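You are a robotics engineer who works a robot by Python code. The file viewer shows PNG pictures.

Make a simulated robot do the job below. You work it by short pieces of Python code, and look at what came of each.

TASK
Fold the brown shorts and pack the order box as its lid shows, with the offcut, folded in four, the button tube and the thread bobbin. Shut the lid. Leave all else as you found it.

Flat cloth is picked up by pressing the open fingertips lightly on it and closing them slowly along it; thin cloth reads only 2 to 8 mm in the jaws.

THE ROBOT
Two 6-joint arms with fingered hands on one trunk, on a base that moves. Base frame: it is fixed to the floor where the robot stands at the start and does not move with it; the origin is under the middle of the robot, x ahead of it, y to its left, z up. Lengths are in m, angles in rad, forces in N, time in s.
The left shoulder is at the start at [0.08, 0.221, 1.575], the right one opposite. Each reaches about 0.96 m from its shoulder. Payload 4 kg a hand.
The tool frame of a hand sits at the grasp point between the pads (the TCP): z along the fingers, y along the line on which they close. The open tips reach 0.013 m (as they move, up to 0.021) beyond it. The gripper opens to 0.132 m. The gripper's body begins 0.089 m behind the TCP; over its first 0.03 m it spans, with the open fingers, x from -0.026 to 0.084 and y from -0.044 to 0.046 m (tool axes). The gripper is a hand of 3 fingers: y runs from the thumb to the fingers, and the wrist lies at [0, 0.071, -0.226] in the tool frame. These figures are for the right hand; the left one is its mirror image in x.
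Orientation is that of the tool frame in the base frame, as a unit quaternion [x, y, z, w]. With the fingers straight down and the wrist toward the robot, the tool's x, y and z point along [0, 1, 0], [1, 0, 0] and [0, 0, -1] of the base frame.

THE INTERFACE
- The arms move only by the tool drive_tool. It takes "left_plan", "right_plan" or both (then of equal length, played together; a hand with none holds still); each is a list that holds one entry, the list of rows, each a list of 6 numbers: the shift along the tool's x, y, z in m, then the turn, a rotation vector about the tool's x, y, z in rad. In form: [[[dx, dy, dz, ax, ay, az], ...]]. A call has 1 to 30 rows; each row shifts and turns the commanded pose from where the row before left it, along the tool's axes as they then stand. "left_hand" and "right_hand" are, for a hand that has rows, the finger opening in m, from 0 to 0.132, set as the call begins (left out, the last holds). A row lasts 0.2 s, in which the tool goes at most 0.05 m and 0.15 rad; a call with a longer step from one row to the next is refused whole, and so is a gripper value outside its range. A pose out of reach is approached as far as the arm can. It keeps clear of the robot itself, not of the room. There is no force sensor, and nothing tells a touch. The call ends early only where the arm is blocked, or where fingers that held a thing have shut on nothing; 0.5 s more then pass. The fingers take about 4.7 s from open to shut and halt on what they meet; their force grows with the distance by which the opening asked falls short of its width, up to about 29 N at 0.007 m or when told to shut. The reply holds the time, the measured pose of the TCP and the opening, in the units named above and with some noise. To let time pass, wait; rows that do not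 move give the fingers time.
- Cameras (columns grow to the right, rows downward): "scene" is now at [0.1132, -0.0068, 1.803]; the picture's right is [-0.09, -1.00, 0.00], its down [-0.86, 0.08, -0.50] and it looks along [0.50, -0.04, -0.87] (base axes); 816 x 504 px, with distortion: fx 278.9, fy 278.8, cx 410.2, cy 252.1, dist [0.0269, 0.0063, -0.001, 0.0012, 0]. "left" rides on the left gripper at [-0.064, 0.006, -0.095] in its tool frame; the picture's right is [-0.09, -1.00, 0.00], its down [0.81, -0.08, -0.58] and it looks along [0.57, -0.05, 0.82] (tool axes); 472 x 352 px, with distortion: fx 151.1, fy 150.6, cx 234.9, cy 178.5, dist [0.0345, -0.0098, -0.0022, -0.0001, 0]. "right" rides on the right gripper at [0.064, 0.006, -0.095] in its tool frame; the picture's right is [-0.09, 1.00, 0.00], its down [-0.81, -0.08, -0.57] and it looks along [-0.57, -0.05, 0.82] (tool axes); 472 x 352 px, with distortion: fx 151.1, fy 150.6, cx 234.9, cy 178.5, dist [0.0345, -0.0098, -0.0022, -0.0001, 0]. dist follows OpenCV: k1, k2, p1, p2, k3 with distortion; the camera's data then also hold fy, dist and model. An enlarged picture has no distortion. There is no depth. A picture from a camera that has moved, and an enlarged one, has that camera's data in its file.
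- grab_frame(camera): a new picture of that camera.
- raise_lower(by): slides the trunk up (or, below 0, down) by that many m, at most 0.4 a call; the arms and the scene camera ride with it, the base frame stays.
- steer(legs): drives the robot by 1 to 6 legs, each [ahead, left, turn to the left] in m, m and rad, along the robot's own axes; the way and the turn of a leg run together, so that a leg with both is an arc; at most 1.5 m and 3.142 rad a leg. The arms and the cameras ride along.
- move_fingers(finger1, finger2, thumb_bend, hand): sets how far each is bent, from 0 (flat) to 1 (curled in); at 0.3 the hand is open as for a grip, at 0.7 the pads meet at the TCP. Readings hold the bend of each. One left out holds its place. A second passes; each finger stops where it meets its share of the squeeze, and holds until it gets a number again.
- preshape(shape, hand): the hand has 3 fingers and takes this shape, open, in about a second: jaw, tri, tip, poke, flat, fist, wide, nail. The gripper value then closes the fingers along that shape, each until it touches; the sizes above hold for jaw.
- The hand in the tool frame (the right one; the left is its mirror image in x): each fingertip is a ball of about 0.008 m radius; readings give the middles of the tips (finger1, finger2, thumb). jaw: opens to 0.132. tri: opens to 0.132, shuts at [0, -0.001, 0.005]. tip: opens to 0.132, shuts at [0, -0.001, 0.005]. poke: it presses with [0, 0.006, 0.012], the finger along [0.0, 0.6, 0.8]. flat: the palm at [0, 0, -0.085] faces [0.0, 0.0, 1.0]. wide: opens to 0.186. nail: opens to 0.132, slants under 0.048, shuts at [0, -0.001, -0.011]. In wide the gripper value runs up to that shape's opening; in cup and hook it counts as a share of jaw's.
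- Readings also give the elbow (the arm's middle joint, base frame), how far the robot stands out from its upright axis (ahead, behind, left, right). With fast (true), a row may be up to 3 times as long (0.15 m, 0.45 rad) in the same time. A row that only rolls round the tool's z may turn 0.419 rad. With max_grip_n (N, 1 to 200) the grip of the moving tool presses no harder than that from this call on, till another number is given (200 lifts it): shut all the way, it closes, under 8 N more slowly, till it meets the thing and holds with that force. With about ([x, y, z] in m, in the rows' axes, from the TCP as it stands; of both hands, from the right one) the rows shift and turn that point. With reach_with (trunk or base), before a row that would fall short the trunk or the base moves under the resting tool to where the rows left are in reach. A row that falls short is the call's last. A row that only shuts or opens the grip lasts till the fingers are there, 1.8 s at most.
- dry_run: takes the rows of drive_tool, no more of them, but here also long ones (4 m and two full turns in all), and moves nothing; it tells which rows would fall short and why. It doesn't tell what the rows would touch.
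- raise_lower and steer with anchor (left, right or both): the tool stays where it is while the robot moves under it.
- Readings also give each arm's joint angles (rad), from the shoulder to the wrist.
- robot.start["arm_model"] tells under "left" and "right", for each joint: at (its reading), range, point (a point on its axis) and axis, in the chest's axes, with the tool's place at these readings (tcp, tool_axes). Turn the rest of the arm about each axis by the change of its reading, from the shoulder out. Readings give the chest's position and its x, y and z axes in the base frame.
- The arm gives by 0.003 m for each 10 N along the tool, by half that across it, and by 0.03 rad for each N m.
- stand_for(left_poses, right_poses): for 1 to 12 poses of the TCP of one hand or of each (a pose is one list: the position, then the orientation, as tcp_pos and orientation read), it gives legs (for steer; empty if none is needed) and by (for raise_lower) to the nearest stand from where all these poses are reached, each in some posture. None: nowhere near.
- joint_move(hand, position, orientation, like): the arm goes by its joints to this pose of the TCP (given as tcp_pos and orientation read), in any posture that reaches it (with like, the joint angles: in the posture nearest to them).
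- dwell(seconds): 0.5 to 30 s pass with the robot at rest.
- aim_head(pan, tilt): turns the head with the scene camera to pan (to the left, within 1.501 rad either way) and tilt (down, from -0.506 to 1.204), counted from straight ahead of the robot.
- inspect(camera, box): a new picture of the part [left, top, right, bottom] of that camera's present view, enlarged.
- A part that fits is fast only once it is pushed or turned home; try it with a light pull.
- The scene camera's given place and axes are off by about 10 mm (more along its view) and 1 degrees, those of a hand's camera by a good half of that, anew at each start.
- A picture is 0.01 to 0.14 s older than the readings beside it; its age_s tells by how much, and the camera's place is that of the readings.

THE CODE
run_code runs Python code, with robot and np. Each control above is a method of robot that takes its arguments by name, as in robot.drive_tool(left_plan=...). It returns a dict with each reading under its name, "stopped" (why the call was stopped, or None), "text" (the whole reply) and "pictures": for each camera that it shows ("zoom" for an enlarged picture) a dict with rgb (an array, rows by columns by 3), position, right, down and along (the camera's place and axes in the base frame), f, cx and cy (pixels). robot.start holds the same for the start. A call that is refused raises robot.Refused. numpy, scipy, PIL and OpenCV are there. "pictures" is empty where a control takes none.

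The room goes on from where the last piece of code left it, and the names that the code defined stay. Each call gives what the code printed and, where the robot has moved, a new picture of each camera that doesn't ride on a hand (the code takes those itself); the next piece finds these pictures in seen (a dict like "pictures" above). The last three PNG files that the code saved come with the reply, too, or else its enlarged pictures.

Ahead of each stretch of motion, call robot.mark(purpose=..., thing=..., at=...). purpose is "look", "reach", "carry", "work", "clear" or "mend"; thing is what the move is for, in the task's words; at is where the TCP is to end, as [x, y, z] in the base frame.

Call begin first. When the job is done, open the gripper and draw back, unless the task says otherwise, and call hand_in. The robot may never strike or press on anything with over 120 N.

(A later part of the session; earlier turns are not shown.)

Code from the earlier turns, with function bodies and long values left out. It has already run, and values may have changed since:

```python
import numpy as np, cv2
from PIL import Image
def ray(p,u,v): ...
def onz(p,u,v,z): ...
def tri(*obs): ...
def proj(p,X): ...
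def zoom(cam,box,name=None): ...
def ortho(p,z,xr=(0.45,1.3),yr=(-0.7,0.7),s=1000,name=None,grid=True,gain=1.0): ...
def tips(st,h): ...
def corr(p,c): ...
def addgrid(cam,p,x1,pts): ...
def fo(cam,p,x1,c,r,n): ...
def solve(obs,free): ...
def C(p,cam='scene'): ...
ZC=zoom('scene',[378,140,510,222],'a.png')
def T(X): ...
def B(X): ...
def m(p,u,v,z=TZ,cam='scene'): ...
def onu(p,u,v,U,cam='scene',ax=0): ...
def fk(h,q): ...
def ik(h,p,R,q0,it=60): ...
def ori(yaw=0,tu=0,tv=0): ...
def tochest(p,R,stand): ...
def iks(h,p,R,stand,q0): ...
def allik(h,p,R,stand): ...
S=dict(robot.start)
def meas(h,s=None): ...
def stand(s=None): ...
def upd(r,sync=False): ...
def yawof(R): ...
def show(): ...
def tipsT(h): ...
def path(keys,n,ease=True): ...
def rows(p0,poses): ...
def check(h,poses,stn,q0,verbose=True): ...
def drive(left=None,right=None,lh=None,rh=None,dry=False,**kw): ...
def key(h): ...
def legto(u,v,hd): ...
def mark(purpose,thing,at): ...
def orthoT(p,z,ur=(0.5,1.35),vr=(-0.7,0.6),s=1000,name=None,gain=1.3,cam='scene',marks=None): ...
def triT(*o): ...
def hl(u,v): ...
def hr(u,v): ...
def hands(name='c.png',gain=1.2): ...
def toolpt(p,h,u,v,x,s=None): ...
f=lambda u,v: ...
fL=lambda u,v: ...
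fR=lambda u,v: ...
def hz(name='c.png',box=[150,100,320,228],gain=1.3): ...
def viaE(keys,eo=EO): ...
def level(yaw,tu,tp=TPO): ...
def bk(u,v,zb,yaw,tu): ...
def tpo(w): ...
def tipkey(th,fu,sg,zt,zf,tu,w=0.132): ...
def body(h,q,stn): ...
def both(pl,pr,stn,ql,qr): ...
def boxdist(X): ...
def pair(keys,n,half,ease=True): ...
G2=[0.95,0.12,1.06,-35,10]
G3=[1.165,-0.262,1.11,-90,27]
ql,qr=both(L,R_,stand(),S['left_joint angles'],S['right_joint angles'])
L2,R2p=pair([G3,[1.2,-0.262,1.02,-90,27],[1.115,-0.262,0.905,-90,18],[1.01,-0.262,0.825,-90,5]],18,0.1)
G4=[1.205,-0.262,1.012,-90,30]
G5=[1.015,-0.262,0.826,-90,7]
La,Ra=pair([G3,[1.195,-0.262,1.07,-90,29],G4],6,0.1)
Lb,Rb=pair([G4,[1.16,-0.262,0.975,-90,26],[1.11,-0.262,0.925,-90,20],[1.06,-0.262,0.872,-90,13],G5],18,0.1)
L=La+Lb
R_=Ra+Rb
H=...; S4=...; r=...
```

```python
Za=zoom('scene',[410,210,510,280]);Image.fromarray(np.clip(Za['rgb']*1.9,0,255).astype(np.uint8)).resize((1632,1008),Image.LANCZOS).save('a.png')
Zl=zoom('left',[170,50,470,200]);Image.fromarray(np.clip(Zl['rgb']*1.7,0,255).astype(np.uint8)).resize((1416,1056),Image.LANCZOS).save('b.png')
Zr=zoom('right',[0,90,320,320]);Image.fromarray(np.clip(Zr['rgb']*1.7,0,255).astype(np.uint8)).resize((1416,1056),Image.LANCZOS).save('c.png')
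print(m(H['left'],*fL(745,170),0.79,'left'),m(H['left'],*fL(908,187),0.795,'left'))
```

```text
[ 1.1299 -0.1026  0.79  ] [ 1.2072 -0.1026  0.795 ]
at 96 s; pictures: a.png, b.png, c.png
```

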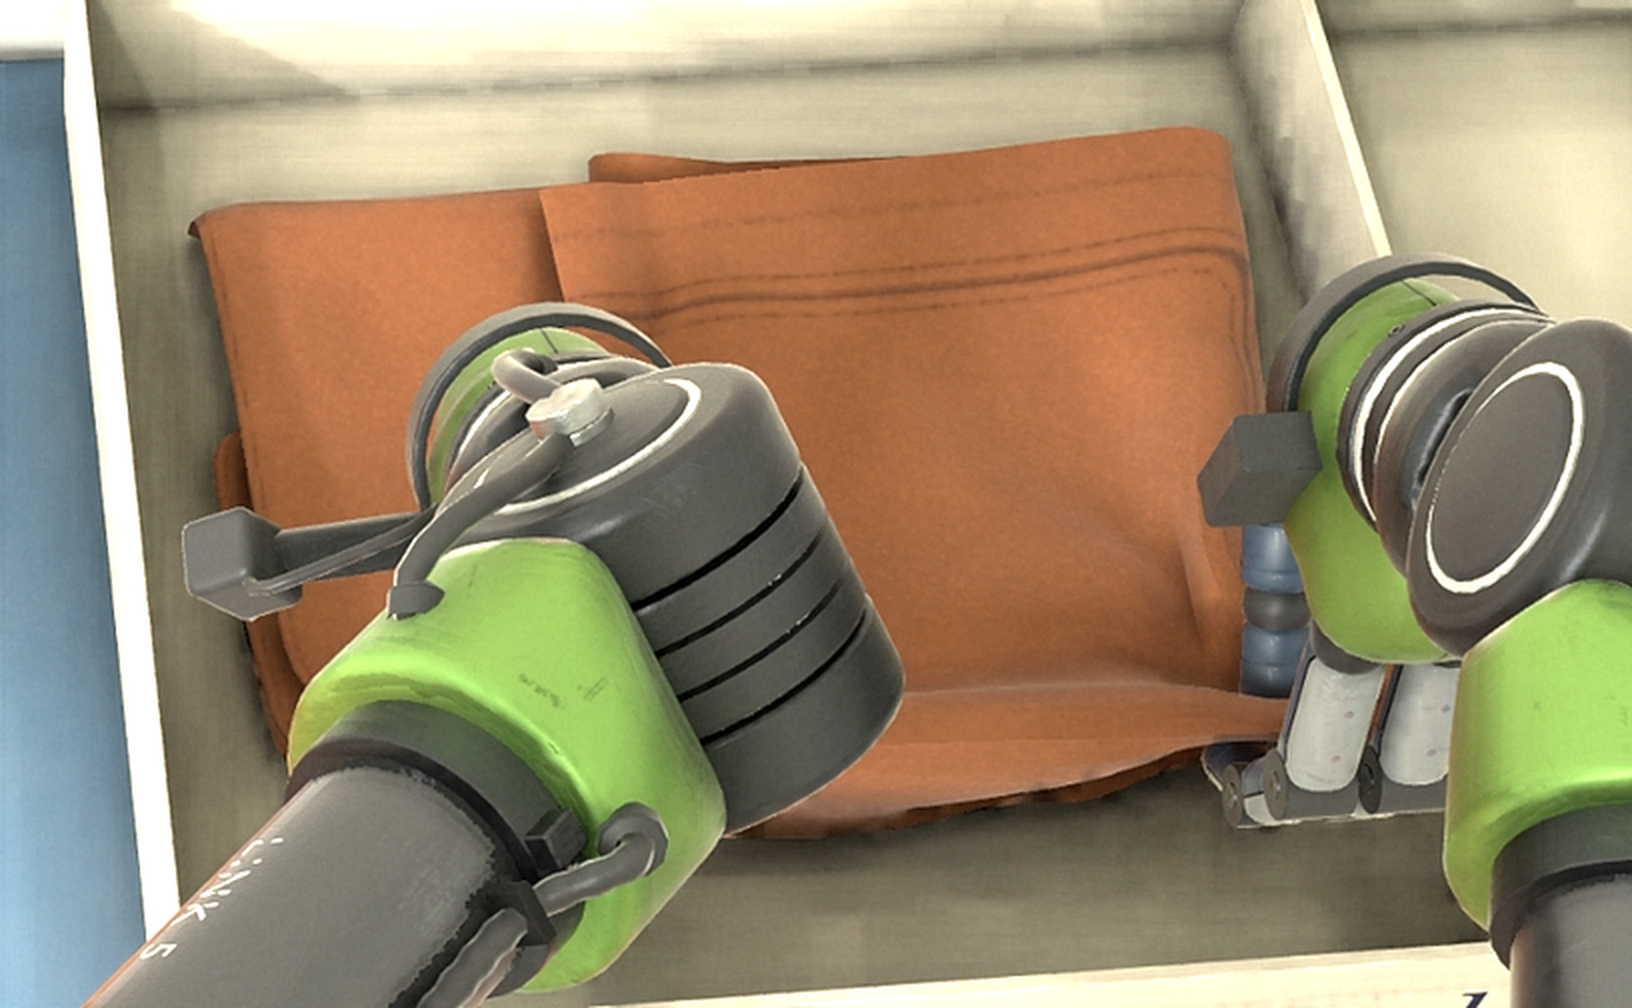

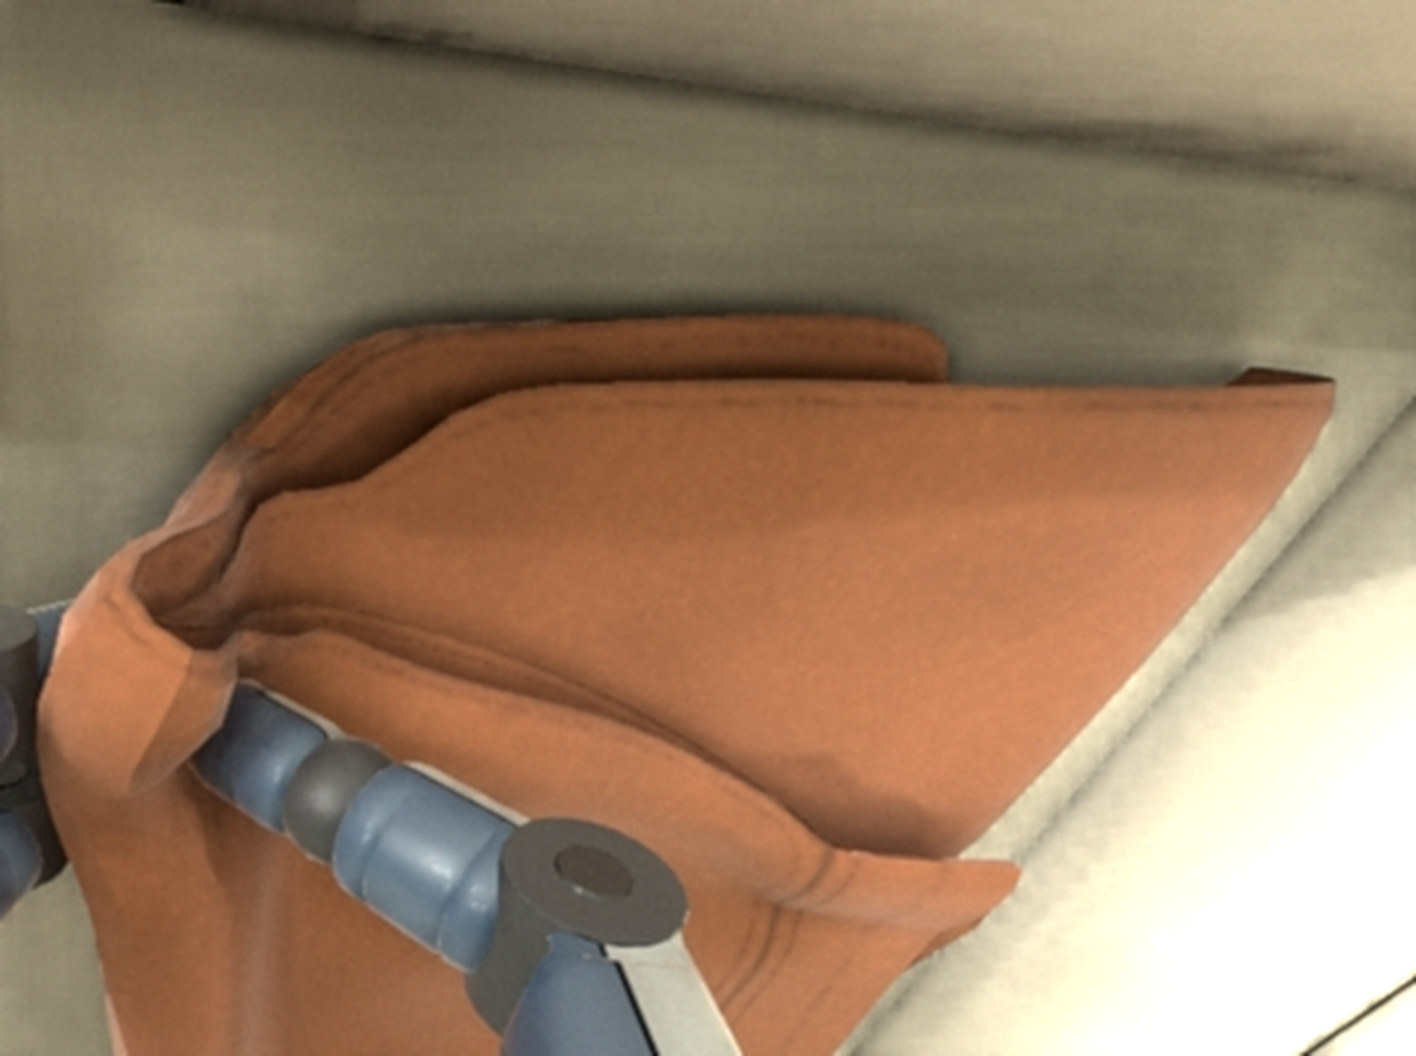

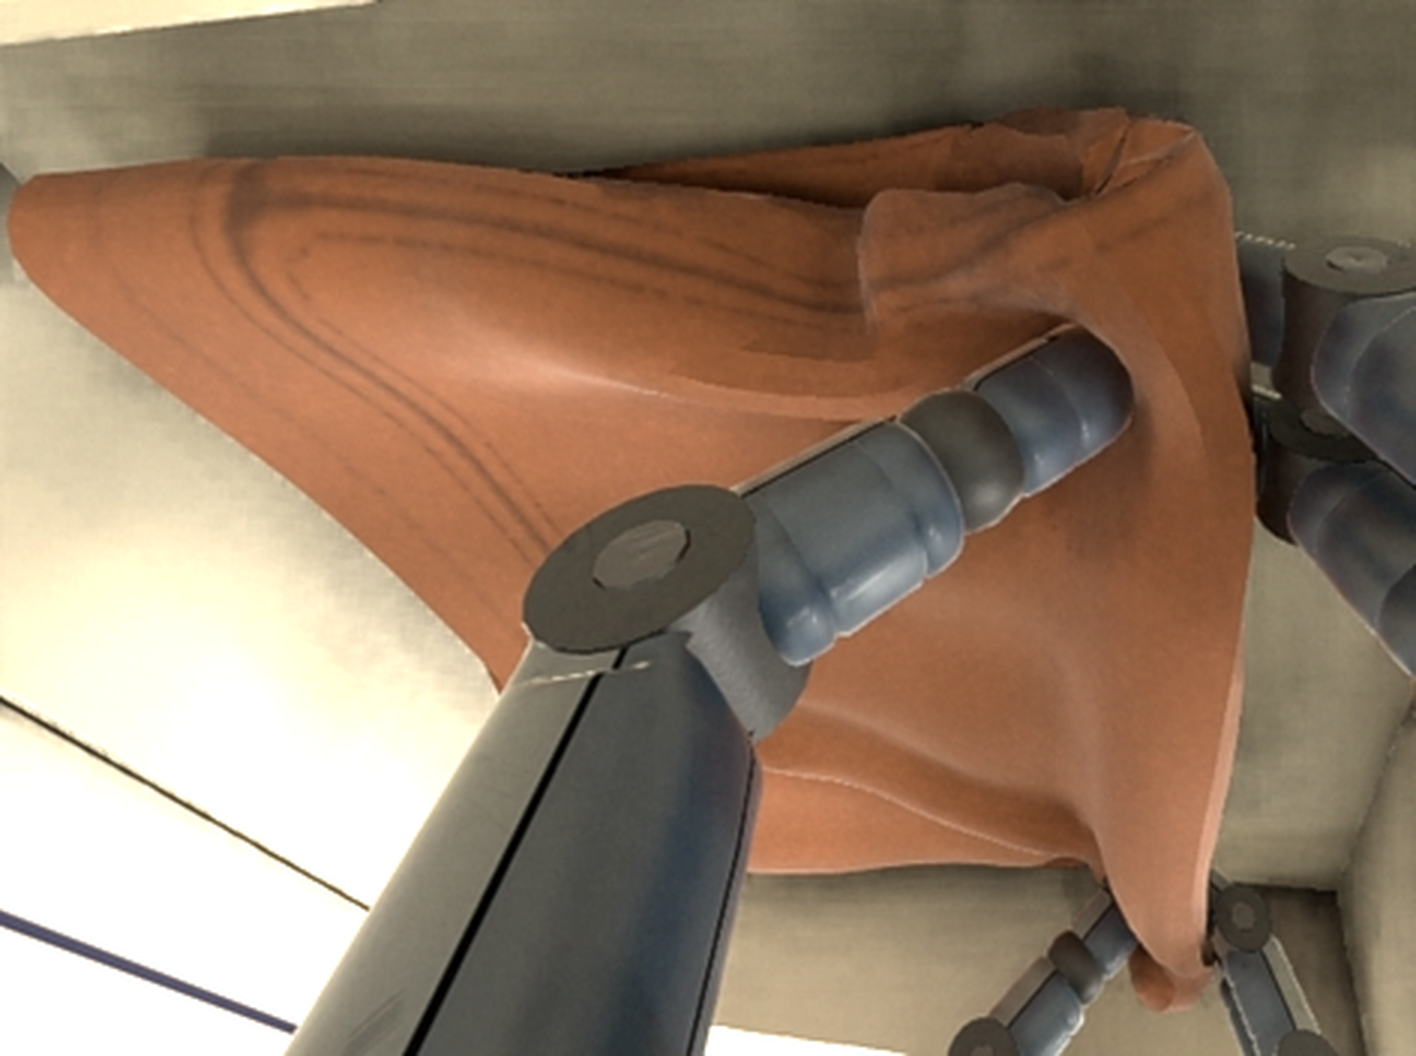

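```python
G6=[1.198,-0.262,1.045,-90,36]
L,R_=pair([G5,[1.07,-0.262,0.89,-90,16],[1.135,-0.262,0.97,-90,27],G6],13,0.1)
both(L,R_,stand(),S['left_joint angles'],S['right_joint angles'])
r=drive(L,R_,dry=True)
if 'every row is in reach' in r['text']:
    mark('mend','brown shorts',R_[-1][0])
    r=drive(L,R_);show();H=hands(gain=1.5)
    Za=zoom('scene',[415,160,515,245]);Image.fromarray(np.clip(Za['rgb']*1.9,0,255).astype(np.uint8)).resize((1632,1008),Image.LANCZOS).save('a.png')
```

```text
left maxerr 0.0002 bad [] margin [1.13 1.42 0.71 1.73 1.21 0.98] maxstep 0.04 qend [-0.64  0.75  0.    0.85 -1.13 -0.69 -1.93] elbow [0.73 0.04 1.21] minz 1.17 wrist [ 1.01 -0.16  1.19]
right maxerr 0.0002 bad [] margin [1.56 1.3  1.08 2.4  1.26 0.31] maxstep 0.03 qend [ 0.26  0.39  0.    1.45  0.46 -0.58  2.68] elbow [ 0.68 -0.28  1.13] minz 1.10 wrist [ 1.01 -0.36  1.19]
  arm-arm 0.088@1 box 0.032@0 wall 0.051
every row is in reach
left fingertips at the last pose, as now bent (base frame): [[1.187, -0.054, 1.024], [1.189, -0.078, 1.024], [1.199, -0.065, 1.04]]
right fingertips at the last pose, as now bent (base frame): [[1.209, -0.277, 1.026], [1.207, -0.253, 1.026], [1.218, -0.264, 1.043]]
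t 99.4 stand [ 0.4223 -0.0108  0.0045  1.46  ]
left [ 1.199  -0.1628  1.0438] err [ 1.0302 -0.753  -1.2   ] rot [0.001 0.002 0.002] yaw -180 w 0.0148 q [-0.639, 0.738, 0.0, 0.883, -1.121, -0.698, -1.957] 
   tips [[-0.0115, 0.028, 0.0037], [0.0117, 0.0286, 0.004], [-0.0003, 0.0087, -0.0024]] [0.58, 0.59, 0.71]
right [ 1.1983 -0.3618  1.0442] err [ 0.3271  0.2437 -0.8   ] rot [0.    0.001 0.   ] yaw -180 w 0.0132 q [0.253, 0.391, 0.0, 1.468, 0.454, -0.585, 2.691] 
   tips [[0.0115, 0.0236, 0.0055], [-0.0116, 0.0239, 0.0056], [0.0003, 0.0061, -0.0022]] [0.61, 0.61, 0.75]
at 101 s; pictures: scene, c.png, a.png
```

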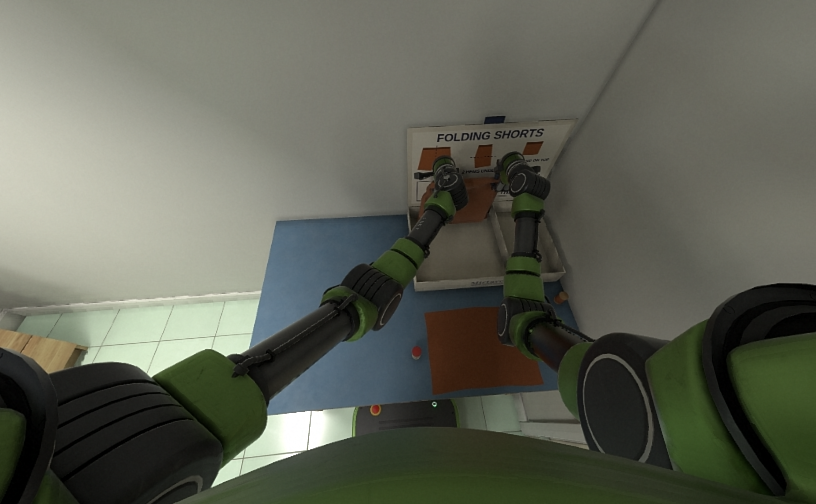

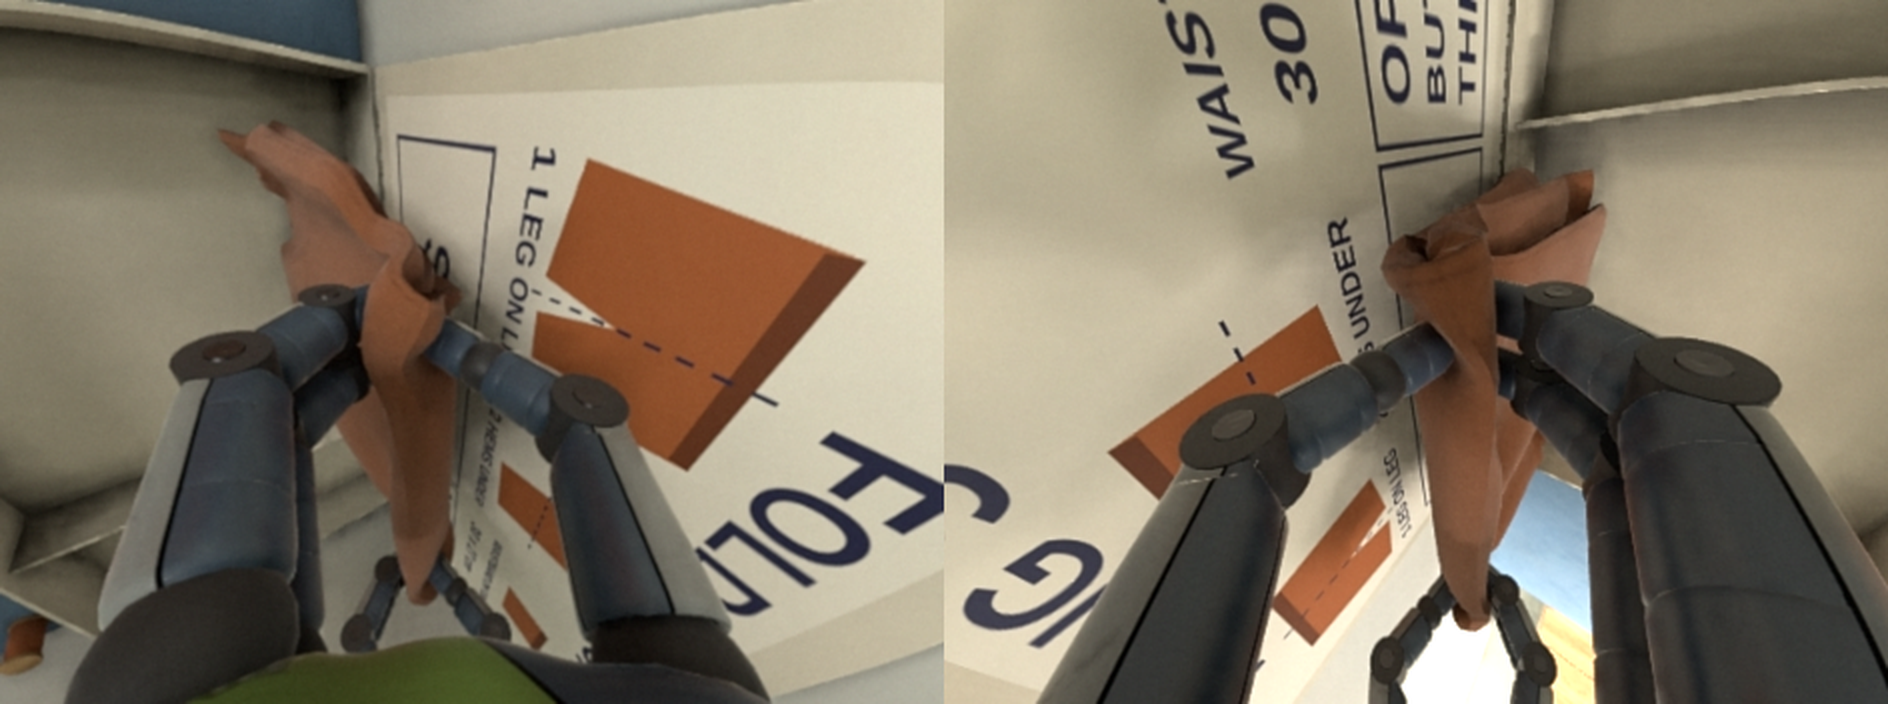

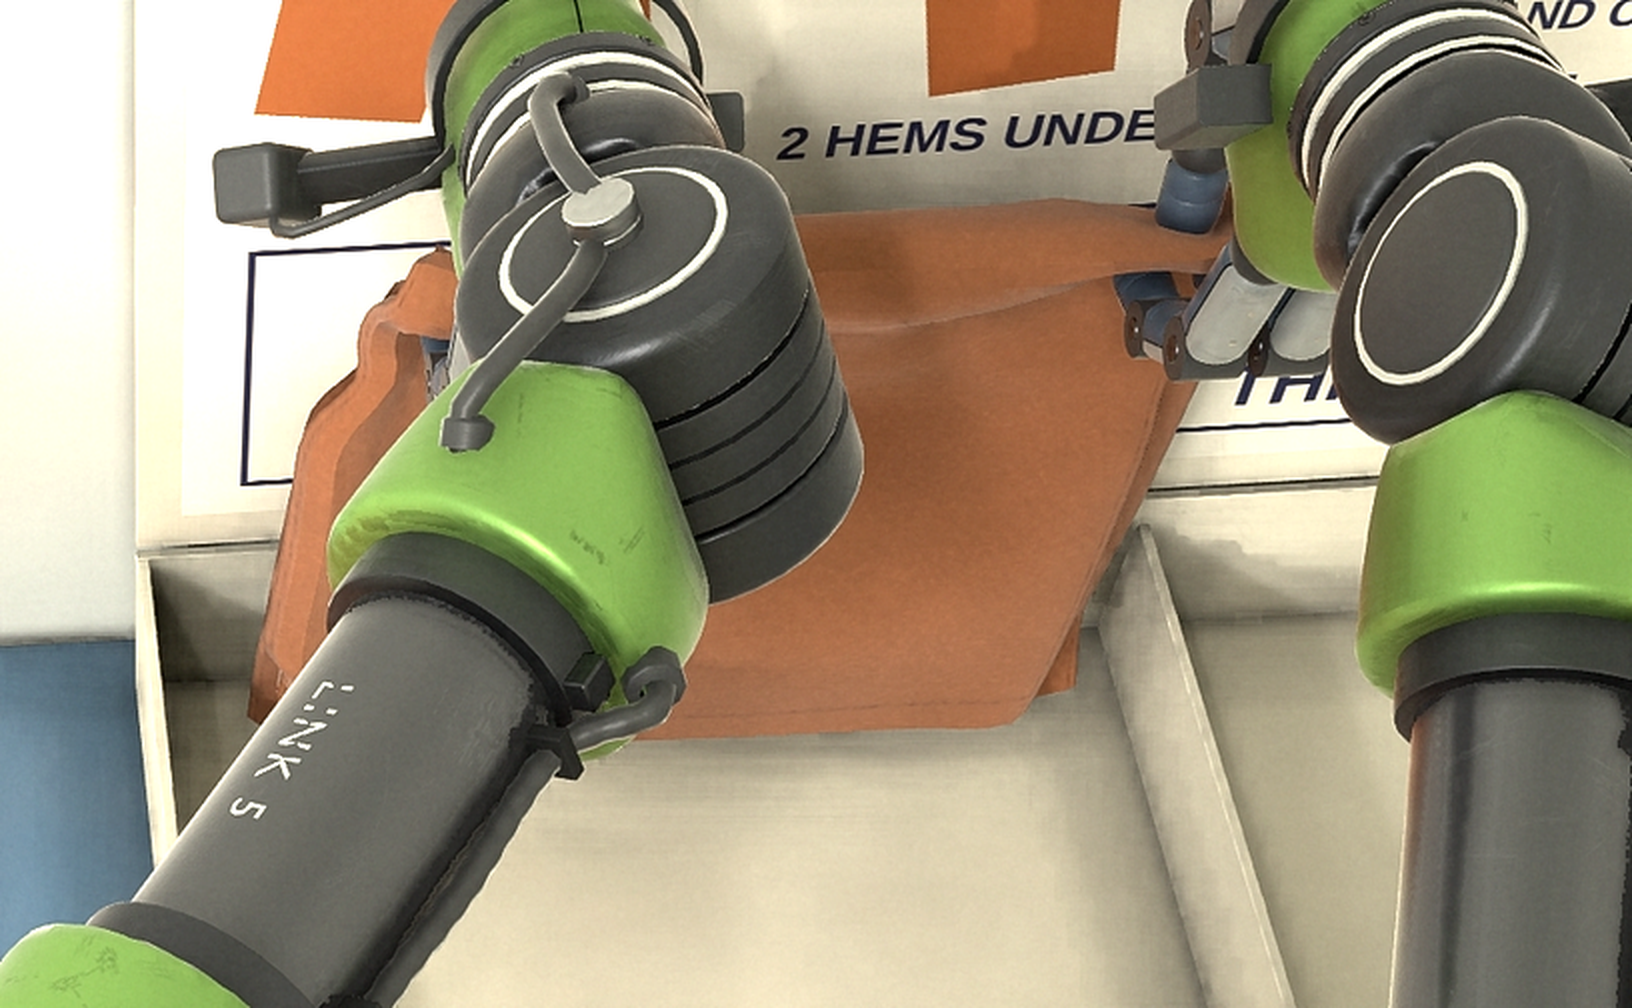

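```python
print('outer leg, inner corner',triT((Za,'scene',*fL(1015,724)),(H['right'],'right',*fR(1605,205))))
print('inner leg, inner corner',triT((Za,'scene',*fL(1074,689)),(H['right'],'right',*fR(1592,170))))
print('inner leg, outer corner',triT((Za,'scene',*fL(248,716)),(H['left'],'left',*fL(218,131))))
print('hem mid',[m(Za,*fL(640,738),z) for z in(0.82,0.83)])
Zl=zoom('left',[90,45,240,160]);Zr=zoom('right',[215,60,345,160])
Image.fromarray(np.clip(np.hstack([Zl['rgb'],Zr['rgb']])*1.6,0,255).astype(np.uint8)).resize((1888,704),Image.LANCZOS).save('c.png')
print('floor corner',triT((Za,'scene',*fL(1098,626)),(ZC,'scene',436,131)),triT((Za,'scene',*fL(165,683)),(ZC,'scene',58,170)))
```

```text
outer leg, inner corner (array([ 1.1798, -0.3606,  0.8224]), array([0.5, 0.5]))
inner leg, inner corner (array([ 1.1935, -0.3835,  0.8223]), array([0.1, 0.1]))
inner leg, outer corner (array([ 1.1531, -0.1039,  0.8859]), array([7.4, 7.4]))
hem mid [array([ 1.1849, -0.2338,  0.82  ]), array([ 1.1776, -0.2314,  0.83  ])]
floor corner (array([ 1.2558, -0.4177,  0.7758]), array([0.2, 0.2])) (array([ 1.2468, -0.08  ,  0.7839]), array([1.3, 1.3]))
at 102 s; pictures: c.png
```

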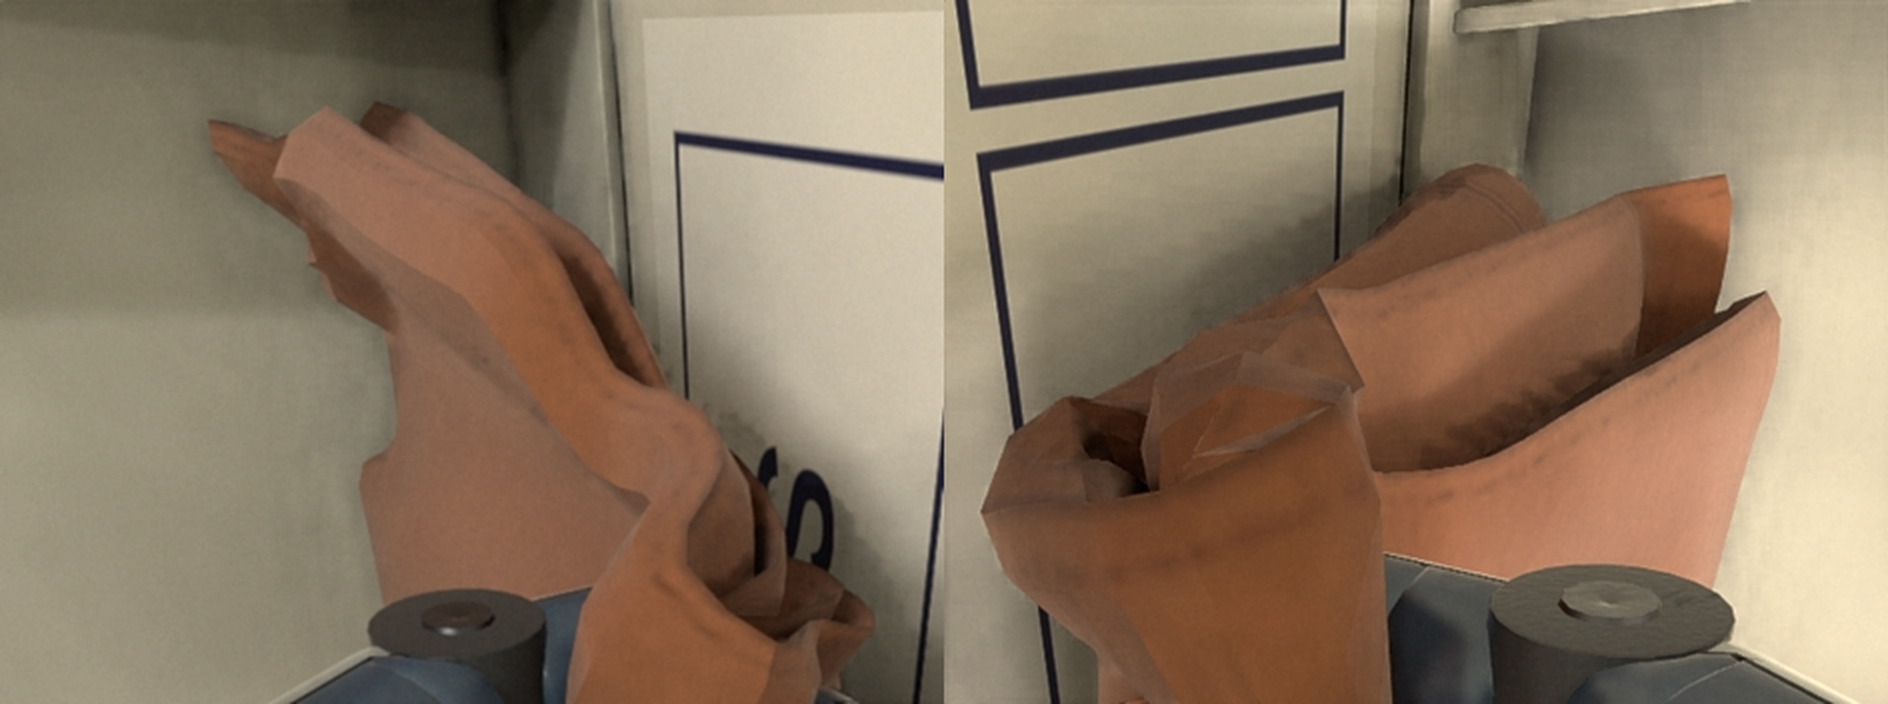

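```python
def simchain(wp,curl=40,mu=0.6,c=0.013,damp=2.0,lean=0.0,L=0.218,N=9,tau=0.11,Tend=None):
    # wp: (u,z) of pinch per 0.2 s row
    wp=np.array(wp,float);ds=L/N;dt=0.001;g=9.81
    X=np.array([wp[0]+[0,-ds*i] for i in range(N+1)]);V=np.zeros_like(X)
    rest=np.zeros(N-1);rest[-1]=-np.radians(curl)
    kb=g*c**3/ds**2   # per unit node mass
    a=wp[0].copy();b=wp[0].copy();T0=1.0;Tend=Tend or (len(wp)-1)*0.2+0.8;zf=0.785
    for k in range(int((T0+Tend)/dt)):
        t=k*dt-T0;s=np.clip(t/0.2,0,len(wp)-1);i=min(int(s),len(wp)-2);tg=wp[i]+(wp[i+1]-wp[i])*(s-i)
        a+=(tg-a)*dt/tau;b+=(a-b)*dt/tau
        E=np.diff(X,axis=0);ang=np.unwrap(np.arctan2(E[:,1],E[:,0]));th=np.diff(ang)-rest
        n=np.stack([-E[:,1],E[:,0]],1)/ds**2;M=np.zeros(N);M[1:]-=kb*th;M[:-1]+=kb*th
        F=np.zeros_like(X);F[1:]+=M[:,None]*n;F[:-1]-=M[:,None]*n;F[:,1]-=g;F[:,0]+=g*lean
        V+=dt*(F-(damp if t>0 else 15)*V);Y=X+dt*V;Y[0]=b;push=np.zeros(N+1)
        for it in range(6):
            for par in(0,1):
                idx=np.arange(par,N,2);D=Y[idx+1]-Y[idx];l=np.linalg.norm(D,axis=1)[:,None];Cc=D/l*(l-ds)
                w0=np.where(idx==0,0,0.5)[:,None];Y[idx]+=w0*Cc;Y[idx+1]-=(1-w0)*Cc
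            pen=np.maximum(zf-Y[:,1],0);Y[:,1]+=pen
            dx=Y[:,0]-X[:,0];Y[:,0]-=np.sign(dx)*np.minimum(np.abs(dx),mu*pen)
        V=(Y-X)/dt;X=Y
    return X
def rep(name,wp):
    out=[]
    for curl,mu,damp,lean in[(40,0.4,1,-0.05),(40,0.9,1,-0.05),(60,0.6,4,0),(10,0.6,2,-0.1)]:
        X=simchain(wp,curl,mu,damp=damp,lean=lean);out.append('tip %.3f tuck %.3f'%(X[-1,0],X[:,0].max()-X[-1,0]))
    print(name,out)
def line(a,b,n):return [tuple(np.array(a)+(np.array(b)-np.array(a))*(i+1)/n) for i in range(n)]
zt=0.785+0.218
rep('first try',[(1.2,zt+0.004)]+line((1.2,zt+.004),(1.0,0.815),14))
rep('circle',[(1.21,zt+0.006),(1.162,zt-0.004),(1.118,zt-0.026),(1.082,zt-0.06)]+line((1.082,zt-0.06),(0.985,0.815),5))
rep('fast',[(1.21,zt+0.006),(1.12,zt-0.022),(1.05,zt-0.09)]+line((1.05,zt-0.09),(0.985,0.815),3))
```

```text
first try ['tip 1.159 tuck 0.024', 'tip 1.161 tuck 0.024', 'tip 1.161 tuck 0.024', 'tip 1.160 tuck 0.024']
circle ['tip 1.159 tuck 0.000', 'tip 1.176 tuck 0.000', 'tip 1.185 tuck 0.000', 'tip 1.160 tuck 0.000']
fast ['tip 1.155 tuck 0.000', 'tip 1.178 tuck 0.000', 'tip 1.186 tuck 0.000', 'tip 1.162 tuck 0.000']
at 102 s; pictures: none, as the robot has not moved
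```

```python
def mk(dz,steps):
    p=np.array([1.208,zt+dz]);wp=[tuple(p)]
    for s in steps:p=p+s;wp.append(tuple(p))
    return wp+line(wp[-1],(0.985,0.815),5)
V={'A':[(-.048,-.010),(-.044,-.022),(-.036,-.034)],'B':[(-.047,-.015),(-.041,-.028),(-.034,-.036)],'F':[(-.08,-.022),(-.06,-.055)]}
for n,stp in V.items():
    for dz in(-0.006,0.004,0.014):rep('%s %+.3f'%(n,dz),mk(dz,stp))
```

```text
A -0.006 ['tip 1.170 tuck 0.000', 'tip 1.191 tuck 0.000', 'tip 1.193 tuck 0.000', 'tip 1.180 tuck 0.000']
A +0.004 ['tip 1.155 tuck 0.000', 'tip 1.173 tuck 0.000', 'tip 1.184 tuck 0.000', 'tip 1.151 tuck 0.000']
A +0.014 ['tip 1.137 tuck 0.000', 'tip 1.154 tuck 0.000', 'tip 1.170 tuck 0.000', 'tip 1.134 tuck 0.000']
B -0.006 ['tip 1.193 tuck 0.000', 'tip 1.195 tuck 0.000', 'tip 1.194 tuck 0.000', 'tip 1.194 tuck 0.000']
B +0.004 ['tip 1.177 tuck 0.000', 'tip 1.189 tuck 0.000', 'tip 1.194 tuck 0.000', 'tip 1.177 tuck 0.000']
B +0.014 ['tip 1.144 tuck 0.000', 'tip 1.168 tuck 0.000', 'tip 1.183 tuck 0.000', 'tip 1.144 tuck 0.000']
F -0.006 ['tip 1.172 tuck 0.000', 'tip 1.193 tuck 0.000', 'tip 1.192 tuck 0.000', 'tip 1.182 tuck 0.000']
F +0.004 ['tip 1.155 tuck 0.000', 'tip 1.174 tuck 0.000', 'tip 1.184 tuck 0.000', 'tip 1.159 tuck 0.000']
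F +0.014 ['tip 1.139 tuck 0.000', 'tip 1.156 tuck 0.000', 'tip 1.173 tuck 0.000', 'tip 1.133 tuck 0.000']
at 102 s; pictures: none, as the robot has not moved
```

```python
G7=[1.217,-0.262,1.010,-90,38]
La,Ra=pair([G6,G7],5,0.1);La+=[La[-1]]*2;Ra+=[Ra[-1]]*2
seq=[(1.170,0.997,37),(1.128,0.972,34),(1.093,0.938,29),(1.066,0.906,23),(1.043,0.878,17),(1.023,0.854,11),(1.008,0.837,6),(1.0,0.829,3)]
for u,z,t in seq:
    l,r_=pair([G7,[u,-0.262,z,-90,t]],1,0.1);La+=l;Ra+=r_
both(La,Ra,stand(),S['left_joint angles'],S['right_joint angles'])
r=drive(La,Ra,dry=True)
if 'every row is in reach' in r['text']:
    mark('carry','brown shorts',Ra[-1][0])
    r=drive(La,Ra);show();H=hands(gain=1.5)
    Za=zoom('scene',[410,210,510,280]);Image.fromarray(np.clip(Za['rgb']*1.9,0,255).astype(np.uint8)).resize((1632,1008),Image.LANCZOS).save('a.png')
```

```text
left maxerr 0.0001 bad [] margin [1.12 1.3  0.48 1.39 1.15 0.91] maxstep 0.33 qend [-0.74  0.56  0.    0.78 -0.65 -0.85 -2.1 ] elbow [0.68 0.06 1.16] minz 1.15 wrist [ 0.92 -0.16  1.05]
right maxerr 0.0001 bad [] margin [1.55 1.26 1.02 2.24 1.16 0.28] maxstep 0.16 qend [ 0.31  0.14  0.    1.41  0.28 -0.85  2.72] elbow [ 0.59 -0.26  1.1 ] minz 1.09 wrist [ 0.92 -0.36  1.05]
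  arm-arm 0.088@7 box 0.017@4 wall 0.034
every row is in reach
left fingertips at the last pose, as now bent (base frame): [[0.982, -0.071, 0.822], [0.984, -0.095, 0.822], [1.002, -0.081, 0.829]]
right fingertips at the last pose, as now bent (base frame): [[1.004, -0.294, 0.822], [1.002, -0.27, 0.822], [1.021, -0.28, 0.83]]
t 105.7 stand [ 0.4223 -0.0107  0.0045  1.46  ]
left [ 1.0005 -0.1626  0.8285] err [ 0.4846 -0.5889 -0.5   ] rot [ 0.002 -0.006 -0.001] yaw 180 w 0.0152 q [-0.737, 0.543, 0.0, 0.82, -0.651, -0.864, -2.103] 
   tips [[-0.0115, 0.028, 0.0037], [0.0117, 0.0286, 0.004], [-0.0003, 0.0096, -0.003]] [0.58, 0.58, 0.72]
right [ 1.0001 -0.3618  0.8293] err [0.0641 0.184  0.3   ] rot [-0.001 -0.     0.003] yaw -180 w 0.0136 q [0.305, 0.138, 0.0, 1.424, 0.279, -0.853, 2.724] 
   tips [[0.0115, 0.0236, 0.0055], [-0.0116, 0.0239, 0.0056], [0.0002, 0.0075, -0.0034]] [0.6, 0.6, 0.77]
at 106 s; pictures: scene, c.png, a.png
```

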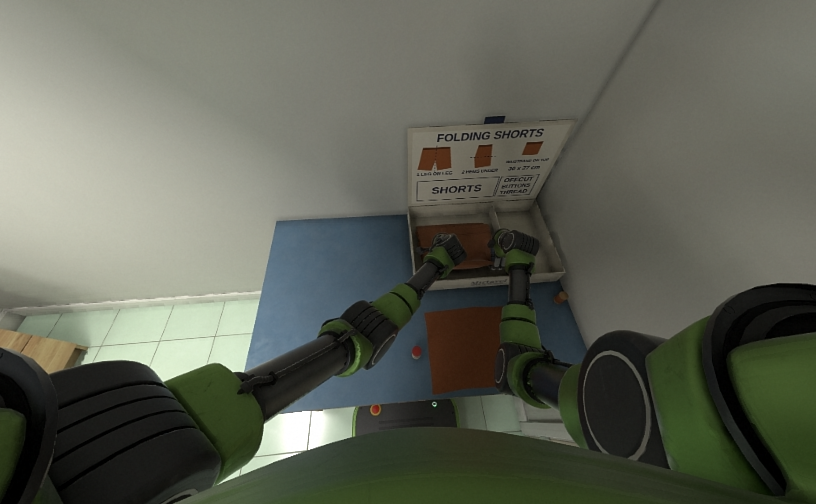

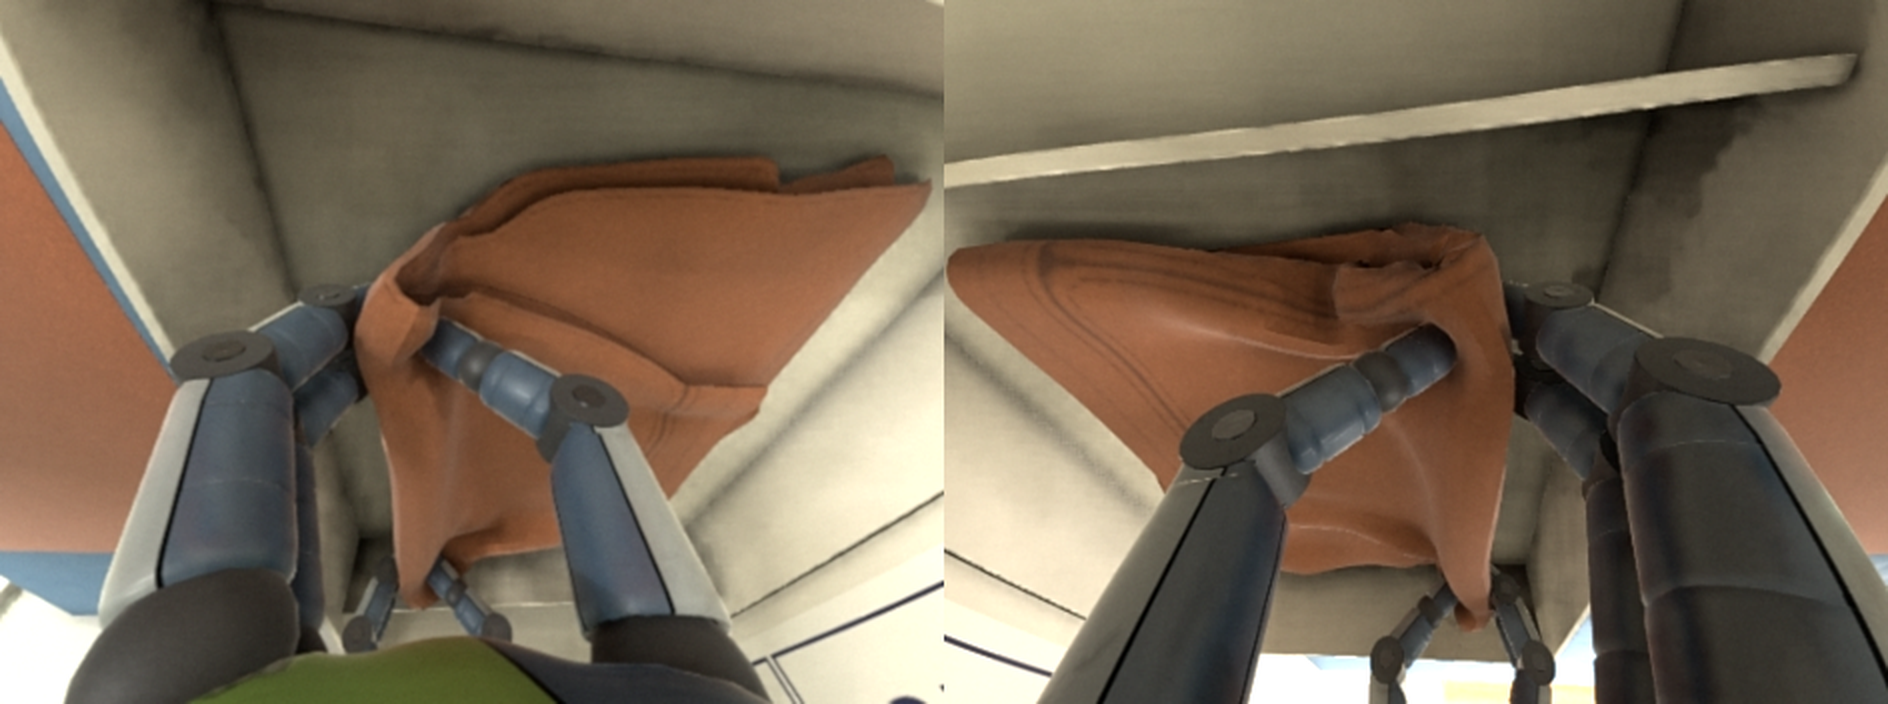

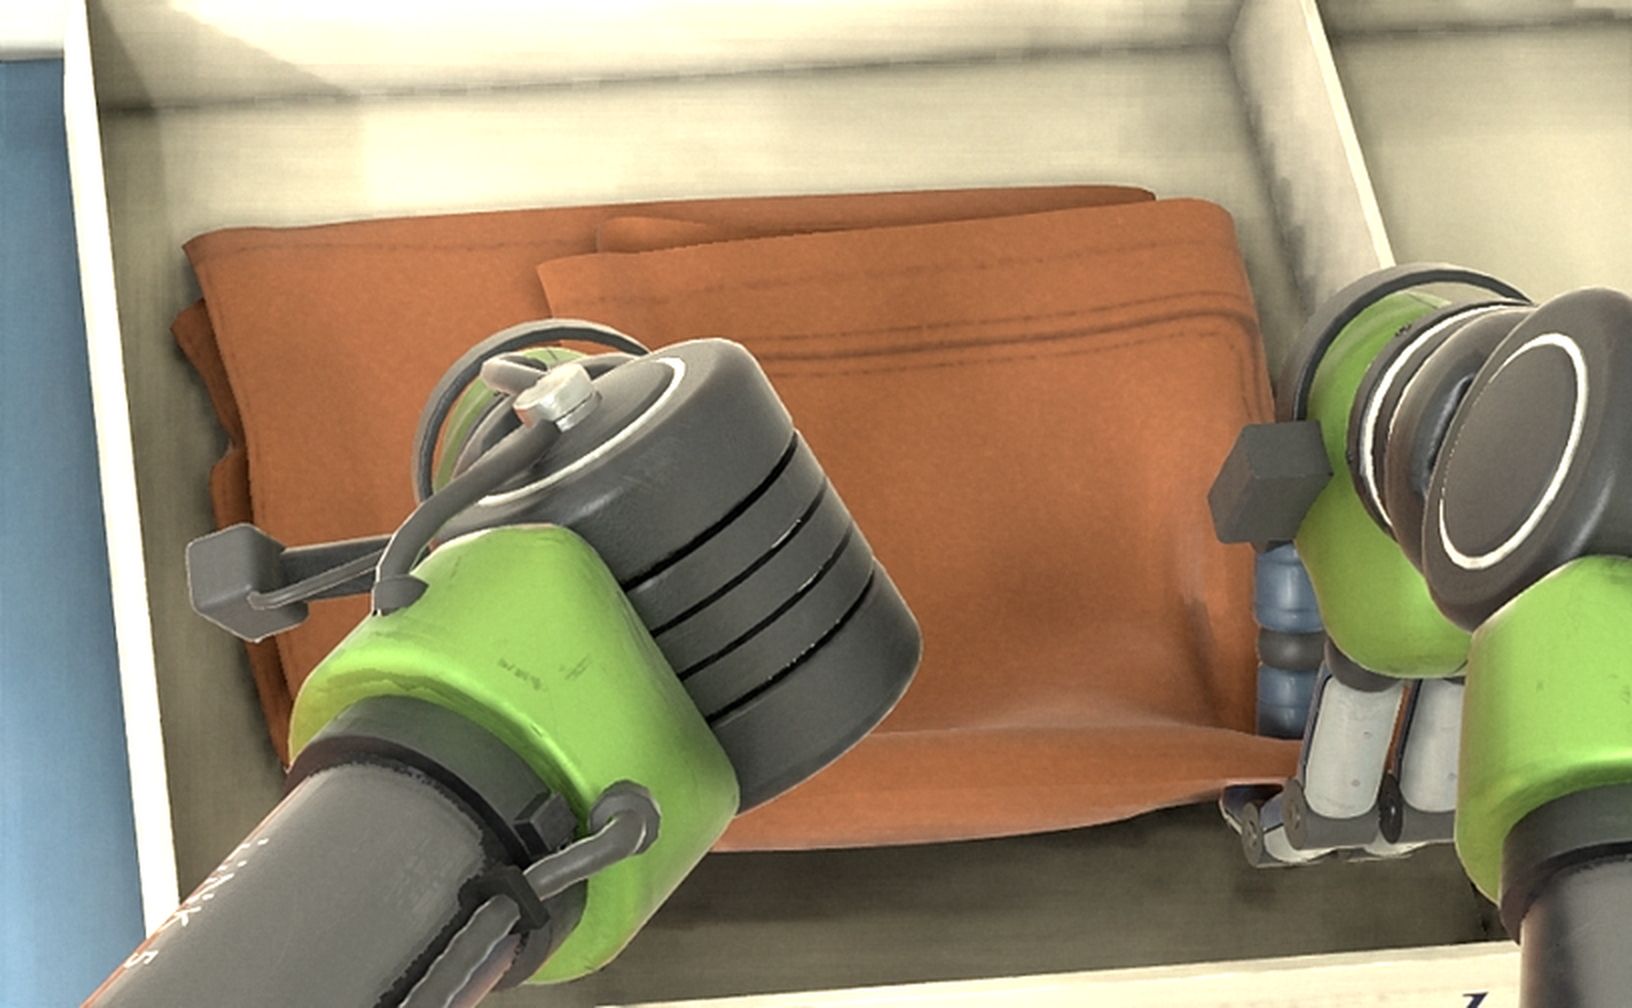

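```python
G8=[1.0,-0.262,0.829,-90,3]
La,Ra=pair([G8,[1.002,-0.262,0.828,-90,3]],8,0.1)
mark('clear','brown shorts',[0.97,-0.362,0.90])
r=drive(La,Ra,lh=0.055,rh=0.055);show();H=hands(gain=1.5)
Za=zoom('scene',[410,210,510,280]);Image.fromarray(np.clip(Za['rgb']*1.9,0,255).astype(np.uint8)).resize((1224,756),Image.LANCZOS).save('a.png')
```

```text
t 108.5 stand [ 0.4223 -0.0108  0.0045  1.46  ]
left [ 1.0027 -0.162   0.8267] err [ 0.7424  0.0293 -1.3   ] rot [ 0.002 -0.003 -0.001] yaw 180 w 0.0556 q [-0.733, 0.553, 0.0, 0.799, -0.653, -0.853, -2.098] 
   tips [[-0.0118, 0.0366, 0.0055], [0.0114, 0.0355, 0.0058], [0.0004, -0.0368, 0.0043]] [0.53, 0.53, 0.53]
right [ 1.0025 -0.3623  0.8277] err [ 0.5314 -0.3185 -0.3   ] rot [ 0.002 -0.     0.003] yaw -180 w 0.0548 q [0.305, 0.145, 0.0, 1.41, 0.281, -0.846, 2.724] 
   tips [[0.0116, 0.036, 0.0052], [-0.0115, 0.0364, 0.0046], [-0.0003, -0.0359, 0.0042]] [0.53, 0.53, 0.54]
at 109 s; pictures: scene, c.png, a.png
```

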